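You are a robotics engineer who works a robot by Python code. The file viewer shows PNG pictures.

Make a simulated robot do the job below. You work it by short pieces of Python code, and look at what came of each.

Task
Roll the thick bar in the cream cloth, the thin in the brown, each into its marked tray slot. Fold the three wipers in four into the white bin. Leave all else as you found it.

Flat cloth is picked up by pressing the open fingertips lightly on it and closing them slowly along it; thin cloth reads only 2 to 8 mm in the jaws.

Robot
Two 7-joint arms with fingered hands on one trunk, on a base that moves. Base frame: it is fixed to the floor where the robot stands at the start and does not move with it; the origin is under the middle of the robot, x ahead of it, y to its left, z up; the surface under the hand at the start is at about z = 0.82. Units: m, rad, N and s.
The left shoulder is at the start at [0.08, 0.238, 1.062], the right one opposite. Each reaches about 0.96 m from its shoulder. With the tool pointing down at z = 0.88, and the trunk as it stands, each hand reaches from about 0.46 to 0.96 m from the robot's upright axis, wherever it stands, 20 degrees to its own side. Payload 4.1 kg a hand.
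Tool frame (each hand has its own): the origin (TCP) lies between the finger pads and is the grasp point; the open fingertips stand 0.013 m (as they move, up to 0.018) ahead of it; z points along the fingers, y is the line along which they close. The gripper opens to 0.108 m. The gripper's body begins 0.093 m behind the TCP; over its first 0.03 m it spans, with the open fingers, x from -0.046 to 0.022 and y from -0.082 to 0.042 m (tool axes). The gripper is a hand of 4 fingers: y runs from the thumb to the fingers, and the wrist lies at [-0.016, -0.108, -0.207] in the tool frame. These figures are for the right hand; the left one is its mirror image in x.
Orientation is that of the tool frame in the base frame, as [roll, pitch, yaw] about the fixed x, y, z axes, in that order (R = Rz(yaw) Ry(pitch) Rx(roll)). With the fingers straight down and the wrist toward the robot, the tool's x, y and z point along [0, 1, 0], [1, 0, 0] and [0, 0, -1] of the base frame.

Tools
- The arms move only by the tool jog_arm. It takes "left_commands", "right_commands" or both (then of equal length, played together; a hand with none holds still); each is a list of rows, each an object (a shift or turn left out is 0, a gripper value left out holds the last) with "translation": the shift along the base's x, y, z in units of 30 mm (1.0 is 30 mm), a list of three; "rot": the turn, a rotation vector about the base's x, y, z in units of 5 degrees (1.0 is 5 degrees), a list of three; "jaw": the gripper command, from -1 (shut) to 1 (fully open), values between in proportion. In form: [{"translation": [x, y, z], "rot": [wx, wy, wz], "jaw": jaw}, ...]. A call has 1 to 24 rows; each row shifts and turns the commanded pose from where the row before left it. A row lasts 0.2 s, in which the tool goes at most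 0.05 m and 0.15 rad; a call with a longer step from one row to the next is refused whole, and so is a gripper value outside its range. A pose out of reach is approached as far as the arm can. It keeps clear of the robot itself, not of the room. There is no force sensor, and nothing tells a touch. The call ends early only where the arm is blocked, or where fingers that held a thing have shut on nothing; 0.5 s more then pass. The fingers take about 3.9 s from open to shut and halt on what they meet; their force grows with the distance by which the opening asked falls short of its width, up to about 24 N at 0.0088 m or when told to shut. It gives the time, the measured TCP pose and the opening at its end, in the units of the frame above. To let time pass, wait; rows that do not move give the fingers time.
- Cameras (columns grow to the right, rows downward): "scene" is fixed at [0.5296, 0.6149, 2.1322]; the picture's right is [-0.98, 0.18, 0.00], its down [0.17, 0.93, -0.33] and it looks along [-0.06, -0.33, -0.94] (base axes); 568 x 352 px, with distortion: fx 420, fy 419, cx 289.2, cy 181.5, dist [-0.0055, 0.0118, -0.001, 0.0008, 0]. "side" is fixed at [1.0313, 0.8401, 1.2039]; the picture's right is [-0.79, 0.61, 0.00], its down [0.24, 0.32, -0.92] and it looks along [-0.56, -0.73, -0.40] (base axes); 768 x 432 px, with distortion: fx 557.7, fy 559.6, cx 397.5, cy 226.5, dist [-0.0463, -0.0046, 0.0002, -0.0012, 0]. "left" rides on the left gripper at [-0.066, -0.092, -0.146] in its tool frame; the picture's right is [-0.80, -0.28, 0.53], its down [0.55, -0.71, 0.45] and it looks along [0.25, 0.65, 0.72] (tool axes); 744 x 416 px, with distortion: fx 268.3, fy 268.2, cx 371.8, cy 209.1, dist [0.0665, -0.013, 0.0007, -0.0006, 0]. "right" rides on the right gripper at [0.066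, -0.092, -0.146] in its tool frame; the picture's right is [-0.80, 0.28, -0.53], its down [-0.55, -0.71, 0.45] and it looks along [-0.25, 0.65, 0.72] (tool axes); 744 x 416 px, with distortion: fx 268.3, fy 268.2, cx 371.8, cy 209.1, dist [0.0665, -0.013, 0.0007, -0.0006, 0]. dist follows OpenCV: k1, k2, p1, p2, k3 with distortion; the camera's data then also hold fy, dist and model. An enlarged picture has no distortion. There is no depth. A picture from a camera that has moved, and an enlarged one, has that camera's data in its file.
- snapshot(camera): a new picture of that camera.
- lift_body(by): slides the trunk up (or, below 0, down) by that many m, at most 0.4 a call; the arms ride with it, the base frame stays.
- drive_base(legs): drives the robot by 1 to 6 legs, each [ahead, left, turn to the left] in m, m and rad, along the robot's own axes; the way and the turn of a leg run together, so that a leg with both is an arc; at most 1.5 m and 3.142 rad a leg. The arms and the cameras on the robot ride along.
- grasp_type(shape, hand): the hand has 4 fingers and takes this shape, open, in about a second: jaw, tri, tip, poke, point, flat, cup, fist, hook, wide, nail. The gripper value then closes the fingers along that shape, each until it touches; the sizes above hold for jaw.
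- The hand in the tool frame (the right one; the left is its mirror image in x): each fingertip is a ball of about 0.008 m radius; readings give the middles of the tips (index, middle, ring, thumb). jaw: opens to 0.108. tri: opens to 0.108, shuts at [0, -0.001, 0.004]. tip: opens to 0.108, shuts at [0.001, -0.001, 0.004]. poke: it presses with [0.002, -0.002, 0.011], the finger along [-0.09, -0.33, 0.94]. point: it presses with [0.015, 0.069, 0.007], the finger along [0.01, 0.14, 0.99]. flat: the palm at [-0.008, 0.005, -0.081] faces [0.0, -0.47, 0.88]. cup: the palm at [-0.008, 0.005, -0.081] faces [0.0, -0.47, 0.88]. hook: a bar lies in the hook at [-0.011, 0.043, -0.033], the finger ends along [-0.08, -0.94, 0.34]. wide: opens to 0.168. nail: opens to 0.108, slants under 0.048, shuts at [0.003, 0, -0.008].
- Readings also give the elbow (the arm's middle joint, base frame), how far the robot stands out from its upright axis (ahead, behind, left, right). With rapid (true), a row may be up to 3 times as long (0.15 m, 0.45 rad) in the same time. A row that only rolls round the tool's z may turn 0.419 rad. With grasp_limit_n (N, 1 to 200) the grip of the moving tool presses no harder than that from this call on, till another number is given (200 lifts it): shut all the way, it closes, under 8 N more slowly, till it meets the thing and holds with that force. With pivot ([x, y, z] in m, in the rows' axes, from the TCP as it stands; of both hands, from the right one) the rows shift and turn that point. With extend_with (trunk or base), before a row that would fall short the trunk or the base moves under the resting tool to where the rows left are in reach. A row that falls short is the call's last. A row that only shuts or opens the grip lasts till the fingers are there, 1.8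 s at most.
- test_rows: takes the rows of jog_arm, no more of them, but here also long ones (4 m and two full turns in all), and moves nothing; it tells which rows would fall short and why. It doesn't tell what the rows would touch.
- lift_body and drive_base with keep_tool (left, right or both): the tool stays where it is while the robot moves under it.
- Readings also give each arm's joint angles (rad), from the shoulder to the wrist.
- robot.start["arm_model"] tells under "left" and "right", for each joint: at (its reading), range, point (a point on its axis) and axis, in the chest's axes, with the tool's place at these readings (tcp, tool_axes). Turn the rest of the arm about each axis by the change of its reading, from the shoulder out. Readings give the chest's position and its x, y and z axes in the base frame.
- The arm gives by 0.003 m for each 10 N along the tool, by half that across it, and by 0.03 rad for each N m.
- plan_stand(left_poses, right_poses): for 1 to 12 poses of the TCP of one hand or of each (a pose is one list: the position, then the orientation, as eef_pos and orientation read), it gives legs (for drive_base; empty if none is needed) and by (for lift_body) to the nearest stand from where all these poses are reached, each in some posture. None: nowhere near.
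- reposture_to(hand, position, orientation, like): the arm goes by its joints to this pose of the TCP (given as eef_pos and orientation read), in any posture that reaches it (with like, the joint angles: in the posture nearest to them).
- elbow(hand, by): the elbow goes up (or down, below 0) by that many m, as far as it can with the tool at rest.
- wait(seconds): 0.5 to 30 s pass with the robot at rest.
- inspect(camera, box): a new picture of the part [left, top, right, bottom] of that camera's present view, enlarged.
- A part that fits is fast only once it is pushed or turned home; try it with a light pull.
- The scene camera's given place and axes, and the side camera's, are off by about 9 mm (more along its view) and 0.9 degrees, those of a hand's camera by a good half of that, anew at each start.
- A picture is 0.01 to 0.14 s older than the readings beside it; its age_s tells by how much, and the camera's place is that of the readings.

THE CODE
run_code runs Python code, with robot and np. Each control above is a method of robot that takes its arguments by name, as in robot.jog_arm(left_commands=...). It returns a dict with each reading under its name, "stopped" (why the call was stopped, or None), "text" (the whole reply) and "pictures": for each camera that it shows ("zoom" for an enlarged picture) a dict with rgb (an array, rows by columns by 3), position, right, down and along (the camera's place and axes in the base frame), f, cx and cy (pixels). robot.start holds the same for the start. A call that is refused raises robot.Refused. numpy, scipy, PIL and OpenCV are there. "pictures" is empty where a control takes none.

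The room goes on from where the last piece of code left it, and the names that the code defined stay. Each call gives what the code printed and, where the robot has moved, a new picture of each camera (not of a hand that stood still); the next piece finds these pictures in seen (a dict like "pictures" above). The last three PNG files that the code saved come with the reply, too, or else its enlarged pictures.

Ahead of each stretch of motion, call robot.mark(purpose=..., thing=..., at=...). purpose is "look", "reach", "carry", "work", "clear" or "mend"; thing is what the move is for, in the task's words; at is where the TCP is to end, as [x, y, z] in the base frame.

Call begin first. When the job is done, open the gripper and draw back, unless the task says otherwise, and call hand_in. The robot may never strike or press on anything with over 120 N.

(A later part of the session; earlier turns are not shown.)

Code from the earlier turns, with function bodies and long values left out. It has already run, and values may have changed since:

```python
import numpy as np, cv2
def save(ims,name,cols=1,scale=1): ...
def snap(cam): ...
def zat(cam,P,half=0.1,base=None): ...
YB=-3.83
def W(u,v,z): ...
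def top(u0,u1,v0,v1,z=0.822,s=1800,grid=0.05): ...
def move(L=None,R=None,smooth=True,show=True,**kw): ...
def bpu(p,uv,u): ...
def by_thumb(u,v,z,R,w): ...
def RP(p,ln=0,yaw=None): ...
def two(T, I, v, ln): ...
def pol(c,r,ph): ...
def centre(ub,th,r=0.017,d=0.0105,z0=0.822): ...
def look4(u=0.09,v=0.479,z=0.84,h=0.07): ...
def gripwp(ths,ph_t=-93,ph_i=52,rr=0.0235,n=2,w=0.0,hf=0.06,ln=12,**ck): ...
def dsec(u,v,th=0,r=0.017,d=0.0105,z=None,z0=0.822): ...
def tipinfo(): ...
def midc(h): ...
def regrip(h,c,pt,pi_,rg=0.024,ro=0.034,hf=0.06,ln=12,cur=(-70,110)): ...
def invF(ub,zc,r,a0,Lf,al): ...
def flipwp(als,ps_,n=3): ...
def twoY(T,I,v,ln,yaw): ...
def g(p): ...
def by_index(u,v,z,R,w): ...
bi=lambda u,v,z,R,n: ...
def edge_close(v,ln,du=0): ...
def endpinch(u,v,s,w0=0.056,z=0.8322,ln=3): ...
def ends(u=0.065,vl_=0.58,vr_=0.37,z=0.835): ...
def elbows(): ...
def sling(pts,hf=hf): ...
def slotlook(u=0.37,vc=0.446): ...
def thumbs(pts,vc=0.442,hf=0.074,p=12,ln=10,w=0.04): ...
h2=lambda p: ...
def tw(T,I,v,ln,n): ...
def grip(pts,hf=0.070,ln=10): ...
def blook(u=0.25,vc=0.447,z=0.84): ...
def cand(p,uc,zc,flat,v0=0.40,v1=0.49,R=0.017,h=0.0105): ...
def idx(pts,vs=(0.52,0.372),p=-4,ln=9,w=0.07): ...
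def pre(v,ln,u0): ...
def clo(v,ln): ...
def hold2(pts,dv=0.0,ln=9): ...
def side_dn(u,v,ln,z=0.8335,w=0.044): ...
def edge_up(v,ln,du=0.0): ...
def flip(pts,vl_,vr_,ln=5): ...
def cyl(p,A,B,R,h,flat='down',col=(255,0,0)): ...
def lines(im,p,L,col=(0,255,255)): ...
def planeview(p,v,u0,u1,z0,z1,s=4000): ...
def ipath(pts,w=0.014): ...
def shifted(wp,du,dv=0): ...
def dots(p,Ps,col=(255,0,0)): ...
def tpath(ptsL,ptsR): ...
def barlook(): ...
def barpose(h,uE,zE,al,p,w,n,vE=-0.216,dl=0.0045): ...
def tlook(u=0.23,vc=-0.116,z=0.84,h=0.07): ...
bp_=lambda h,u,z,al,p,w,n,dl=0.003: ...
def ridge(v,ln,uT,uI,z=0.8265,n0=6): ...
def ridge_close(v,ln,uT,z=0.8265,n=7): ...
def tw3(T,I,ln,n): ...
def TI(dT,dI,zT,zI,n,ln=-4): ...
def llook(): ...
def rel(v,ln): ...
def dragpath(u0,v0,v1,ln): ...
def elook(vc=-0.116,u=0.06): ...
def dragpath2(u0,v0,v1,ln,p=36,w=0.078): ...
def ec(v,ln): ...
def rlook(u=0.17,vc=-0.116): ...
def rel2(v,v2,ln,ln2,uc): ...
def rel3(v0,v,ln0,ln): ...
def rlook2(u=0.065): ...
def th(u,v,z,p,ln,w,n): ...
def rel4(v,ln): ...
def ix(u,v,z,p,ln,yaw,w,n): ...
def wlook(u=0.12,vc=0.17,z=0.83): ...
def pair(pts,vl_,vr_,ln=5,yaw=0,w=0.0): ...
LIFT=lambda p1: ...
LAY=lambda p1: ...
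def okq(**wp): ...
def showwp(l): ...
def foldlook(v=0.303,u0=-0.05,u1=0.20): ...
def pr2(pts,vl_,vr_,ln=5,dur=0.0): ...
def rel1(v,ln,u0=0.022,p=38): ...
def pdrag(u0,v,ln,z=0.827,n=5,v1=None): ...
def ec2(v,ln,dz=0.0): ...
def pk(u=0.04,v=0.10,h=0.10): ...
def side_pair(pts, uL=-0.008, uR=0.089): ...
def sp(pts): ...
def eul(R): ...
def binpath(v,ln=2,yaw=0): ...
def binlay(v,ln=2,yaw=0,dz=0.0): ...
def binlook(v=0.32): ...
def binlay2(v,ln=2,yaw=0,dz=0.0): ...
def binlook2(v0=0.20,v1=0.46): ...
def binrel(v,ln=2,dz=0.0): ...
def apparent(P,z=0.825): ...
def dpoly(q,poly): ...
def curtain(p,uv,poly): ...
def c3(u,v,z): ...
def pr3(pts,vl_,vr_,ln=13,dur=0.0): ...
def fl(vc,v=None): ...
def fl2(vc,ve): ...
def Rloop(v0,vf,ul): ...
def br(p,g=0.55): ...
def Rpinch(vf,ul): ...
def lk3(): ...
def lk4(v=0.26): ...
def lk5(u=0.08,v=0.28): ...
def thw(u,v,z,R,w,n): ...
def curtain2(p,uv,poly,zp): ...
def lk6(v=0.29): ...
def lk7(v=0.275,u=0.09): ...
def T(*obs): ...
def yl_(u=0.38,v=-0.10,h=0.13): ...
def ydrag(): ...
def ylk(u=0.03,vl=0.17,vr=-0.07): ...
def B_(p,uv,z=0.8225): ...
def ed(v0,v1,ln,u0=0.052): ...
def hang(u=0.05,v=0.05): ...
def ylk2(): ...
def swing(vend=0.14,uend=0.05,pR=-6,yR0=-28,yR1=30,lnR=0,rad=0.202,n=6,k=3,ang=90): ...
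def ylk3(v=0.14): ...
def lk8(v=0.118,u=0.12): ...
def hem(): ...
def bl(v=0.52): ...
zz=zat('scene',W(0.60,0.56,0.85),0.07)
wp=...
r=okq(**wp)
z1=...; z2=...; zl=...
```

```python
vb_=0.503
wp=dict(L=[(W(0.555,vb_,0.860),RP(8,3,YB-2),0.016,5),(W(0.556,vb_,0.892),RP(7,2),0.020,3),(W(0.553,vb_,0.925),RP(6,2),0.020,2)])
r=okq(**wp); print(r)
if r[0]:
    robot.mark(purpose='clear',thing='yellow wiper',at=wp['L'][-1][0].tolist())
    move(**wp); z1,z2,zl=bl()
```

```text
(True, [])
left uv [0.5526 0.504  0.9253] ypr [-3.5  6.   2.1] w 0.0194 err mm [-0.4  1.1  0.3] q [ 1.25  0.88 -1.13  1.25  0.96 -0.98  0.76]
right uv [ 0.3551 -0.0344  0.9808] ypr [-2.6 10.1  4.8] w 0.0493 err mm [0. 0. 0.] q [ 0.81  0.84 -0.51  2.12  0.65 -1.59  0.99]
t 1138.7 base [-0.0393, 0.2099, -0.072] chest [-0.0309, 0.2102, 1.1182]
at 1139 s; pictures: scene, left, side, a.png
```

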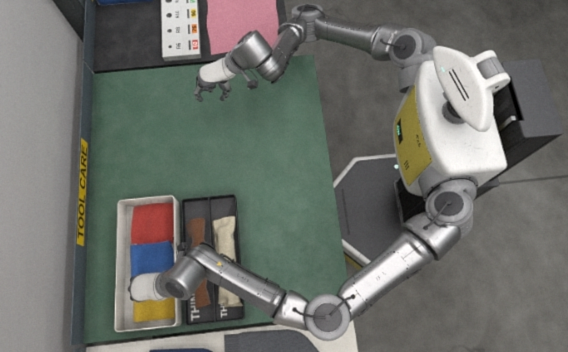

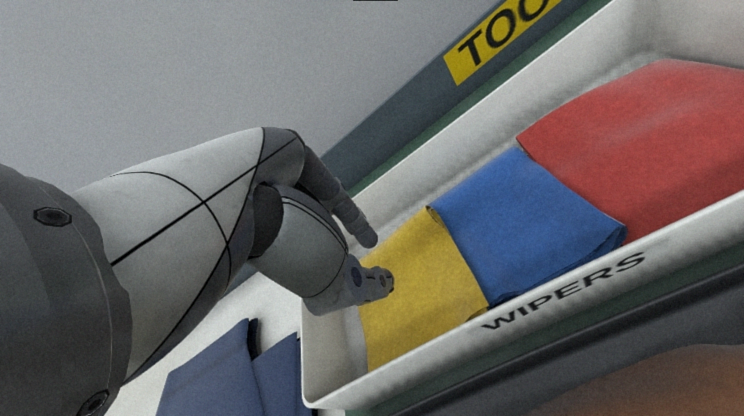

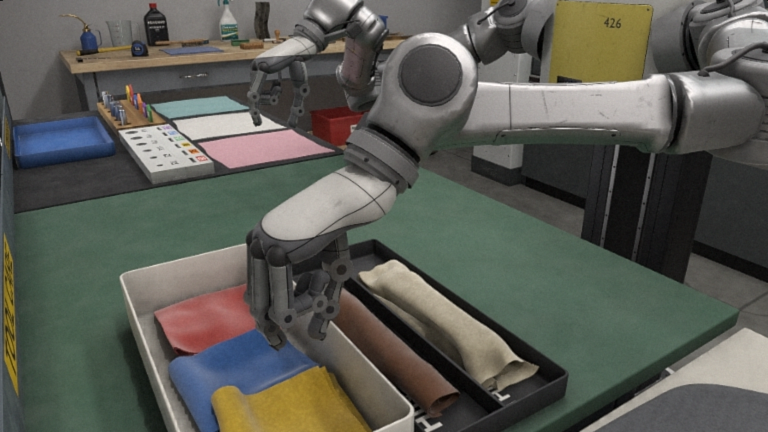

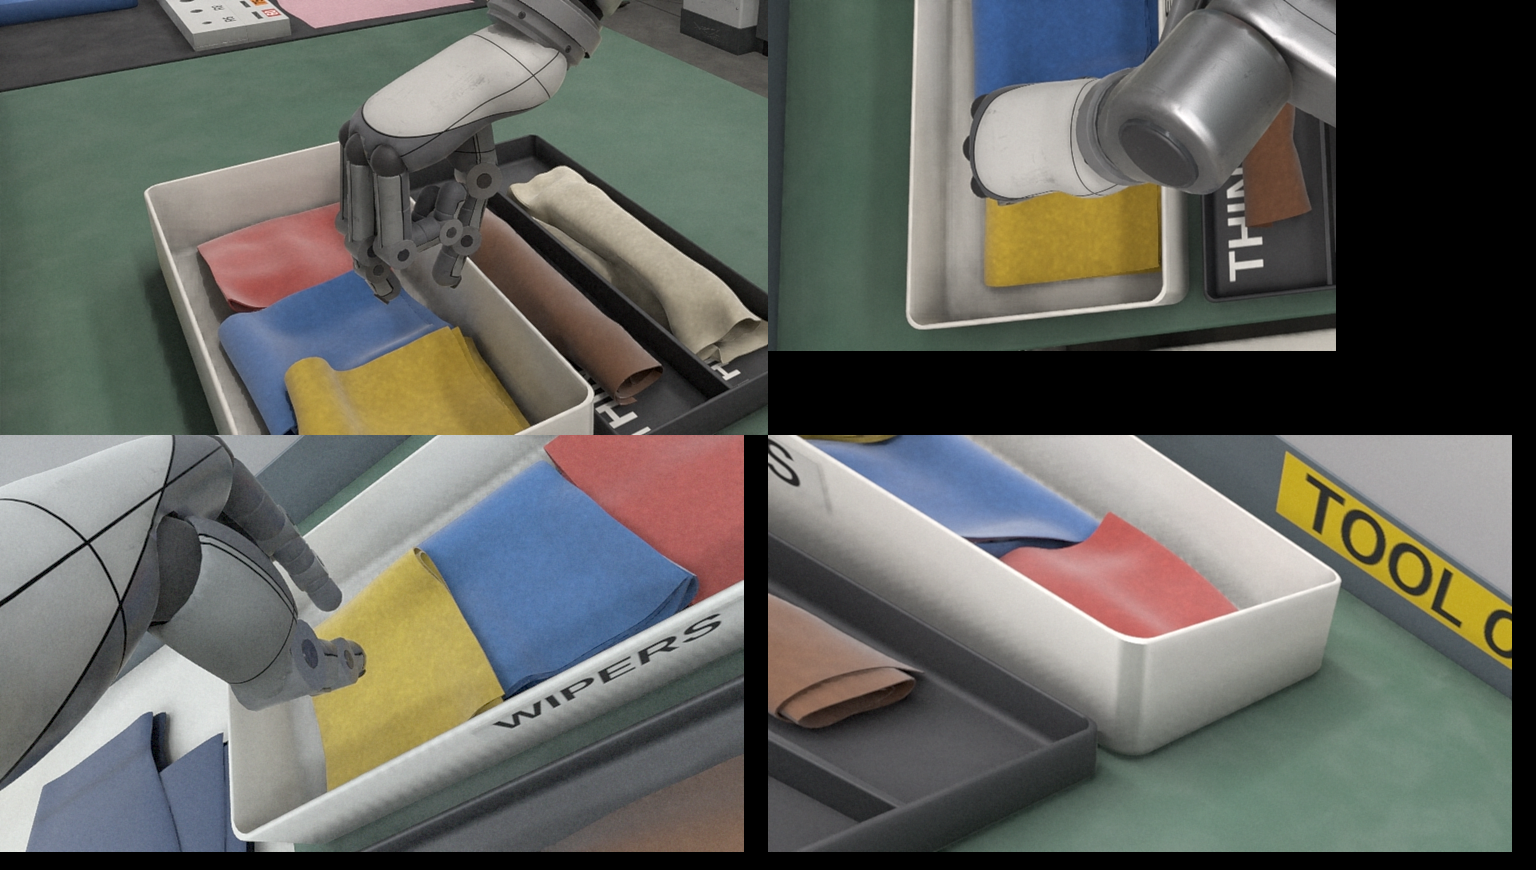

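```python
wp=dict(L=[(W(0.53,0.495,0.985),RP(8,0),0.036,3),(W(0.24,0.40,1.02),RP(12,-4),0.10,12)],R=[(W(0.355,-0.034,0.981),RP(10,5),0.06,3),(W(0.24,-0.04,1.02),RP(12,4),0.10,12)])
r=okq(**wp); print(r)
if r[0]:
    robot.mark(purpose='clear',thing='yellow wiper',at=wp['L'][-1][0].tolist())
    move(**wp); elbows()
    b=top(0.29,0.70,0.19,0.65,0.83,2000,0.05); z1=zat('side',W(0.585,0.43,0.84),0.12); z3=zat('side',W(0.40,0.44,0.84),0.11)
    save([{'rgb':b}],'a.png'); save([br(z1,0.85),br(z3,0.85)],'b.png',2)
```

```text
(True, [])
left uv [0.2398 0.3999 1.0202] ypr [-5.  12.2 -3.8] w 0.1038 err mm [-0.2 -0.1  0.2] q [ 0.75  0.83 -0.39  2.51  0.68 -1.91  1.12]
right uv [ 0.2405 -0.0409  1.0204] ypr [-2.9 12.1  4.1] w 0.1036 err mm [ 0.4 -1.   0.4] q [ 0.73  0.94 -0.39  2.51  0.74 -1.82  1.15]
t 1143.5 base [-0.0393, 0.21, -0.072] chest [-0.0324, 0.21, 1.1186]
left elbow [0.0174 0.6677 0.963 ]
right elbow [-0.0036 -0.32    0.983 ]
at 1143 s; pictures: scene, right, left, side, a.png, b.png
```

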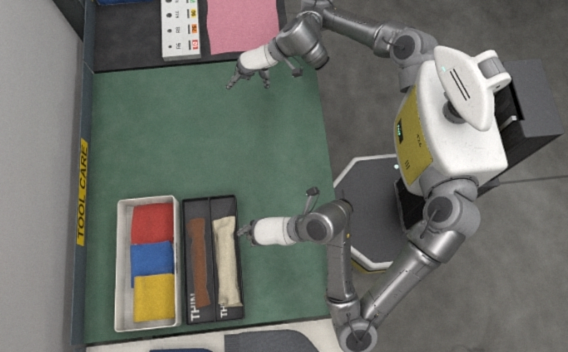

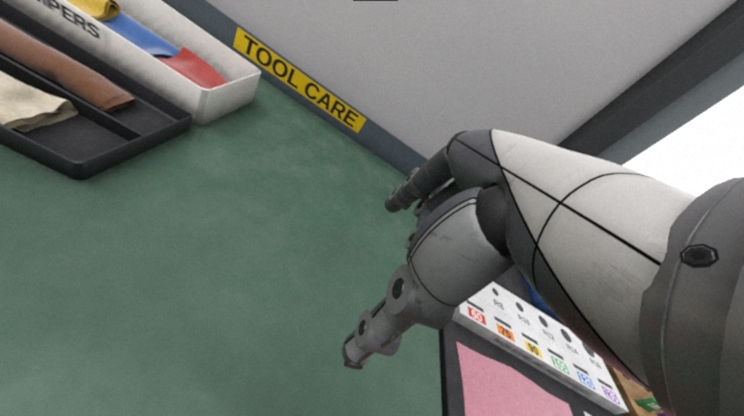

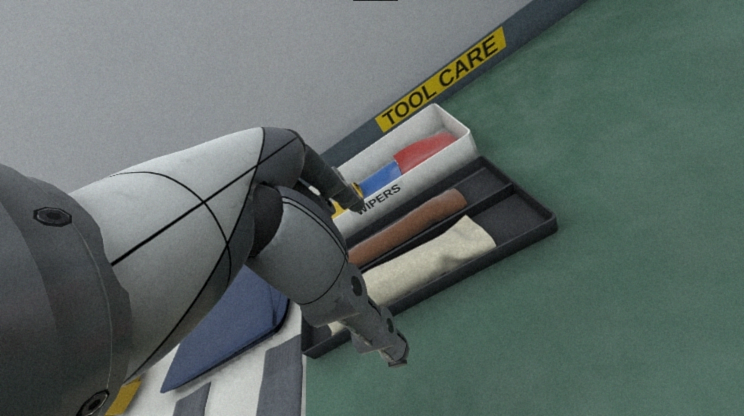

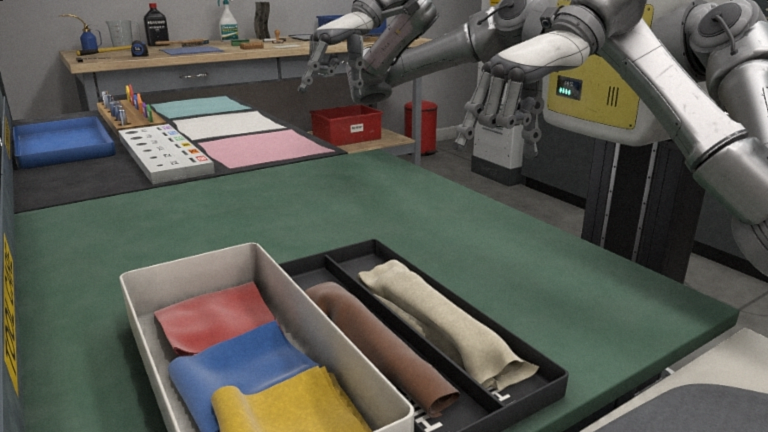

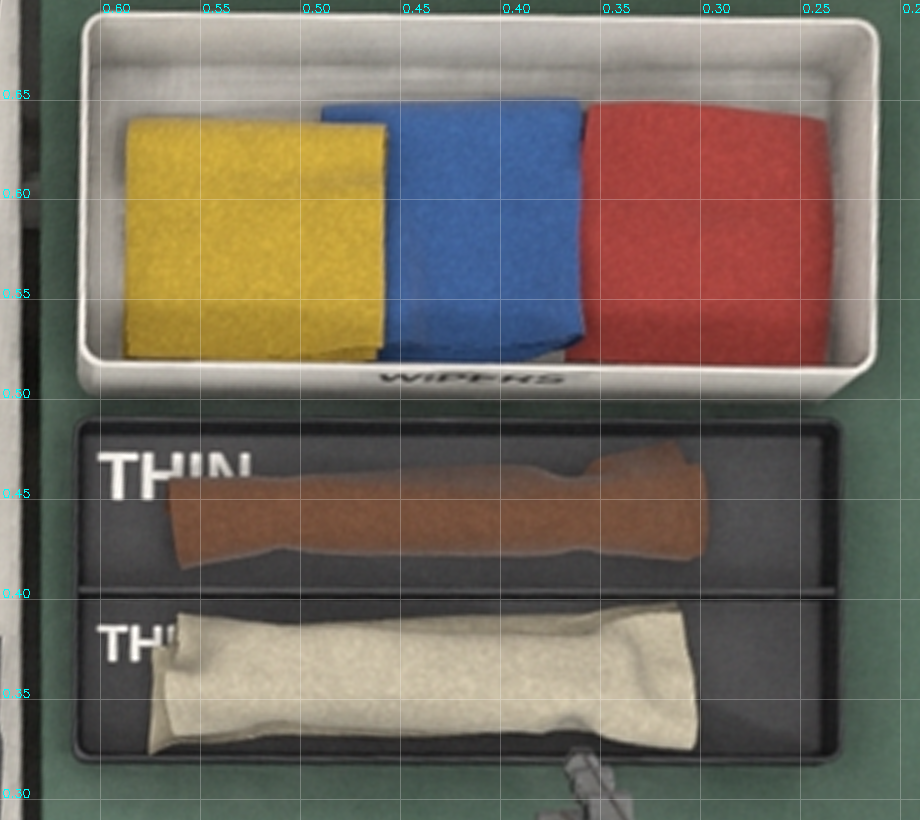

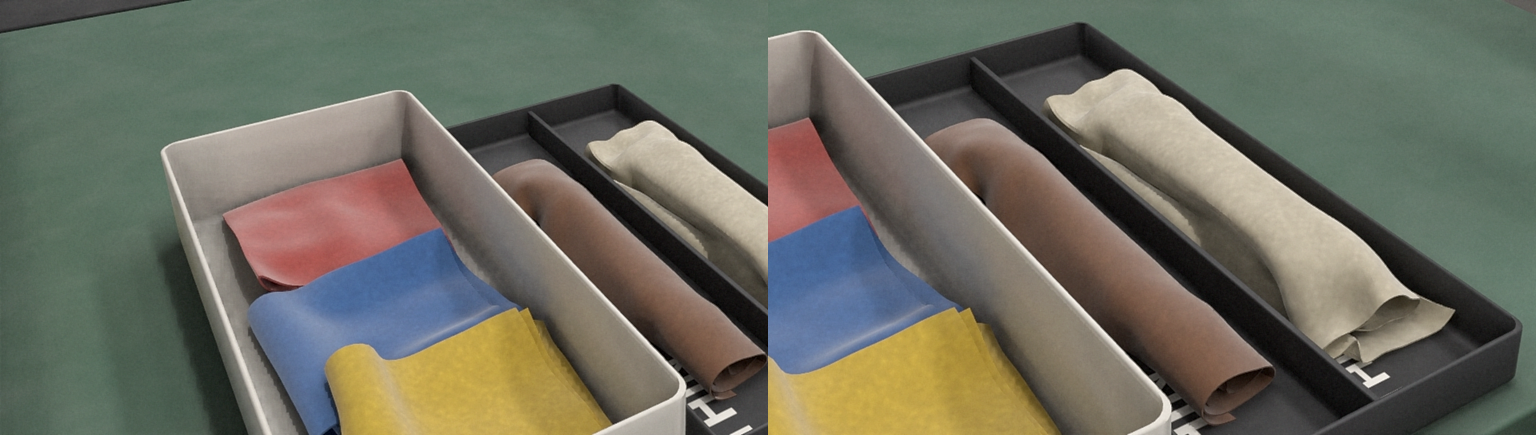

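```python
s0=robot.start['pictures']; sc=snap('scene'); sd=snap('side')
A=cv2.resize(s0['scene']['rgb'],None,fx=1.35,fy=1.35); Bq=cv2.resize(sc['rgb'],None,fx=1.35,fy=1.35)
save([A,Bq,s0['side']['rgb'],sd['rgb']],'a.png',2)
bl_=(0.5*s0['scene']['rgb'].astype(float)+0.5*sc['rgb']).astype(np.uint8)[170:352,80:300]
save([cv2.resize(bl_,None,fx=4,fy=4,interpolation=cv2.INTER_CUBIC)],'b.png')
```

```text
at 1143 s; pictures: a.png, b.png
```

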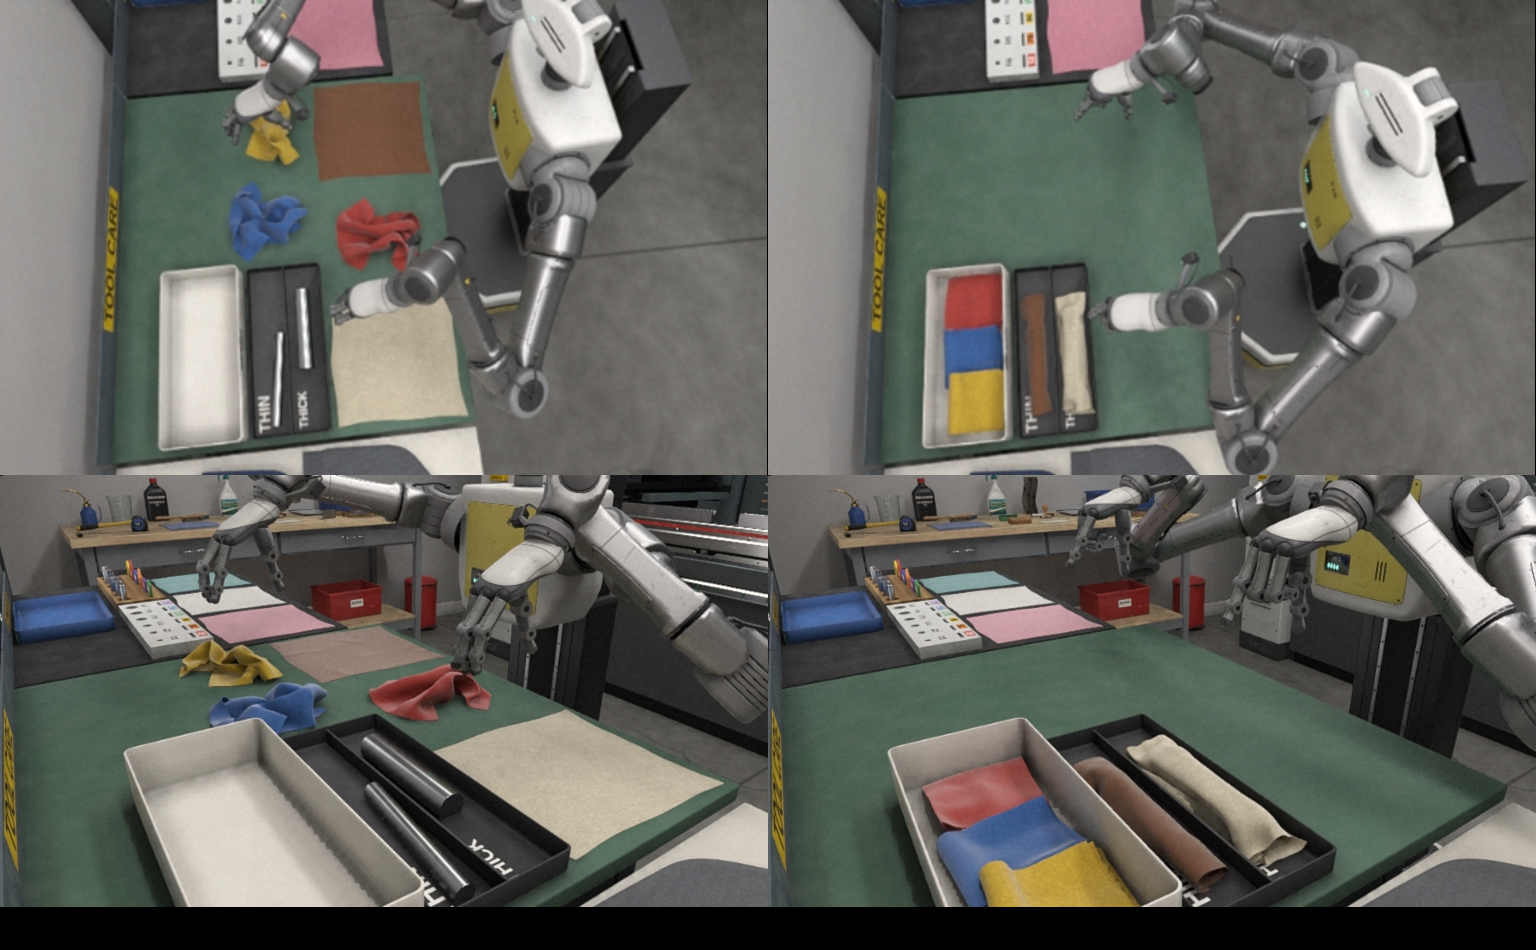

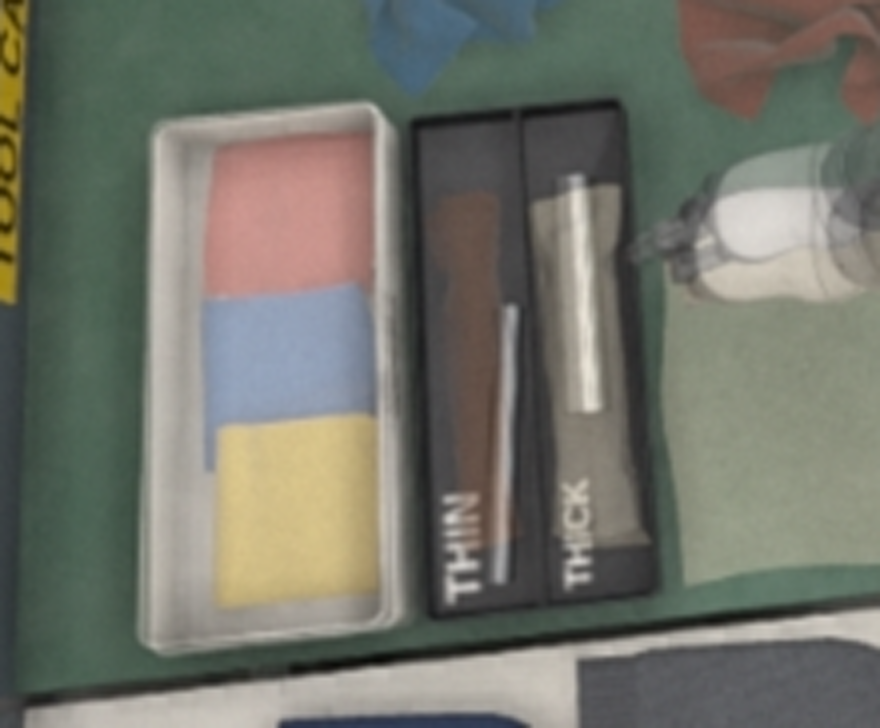

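Request:
hand_in()

```text
Handed in.
```

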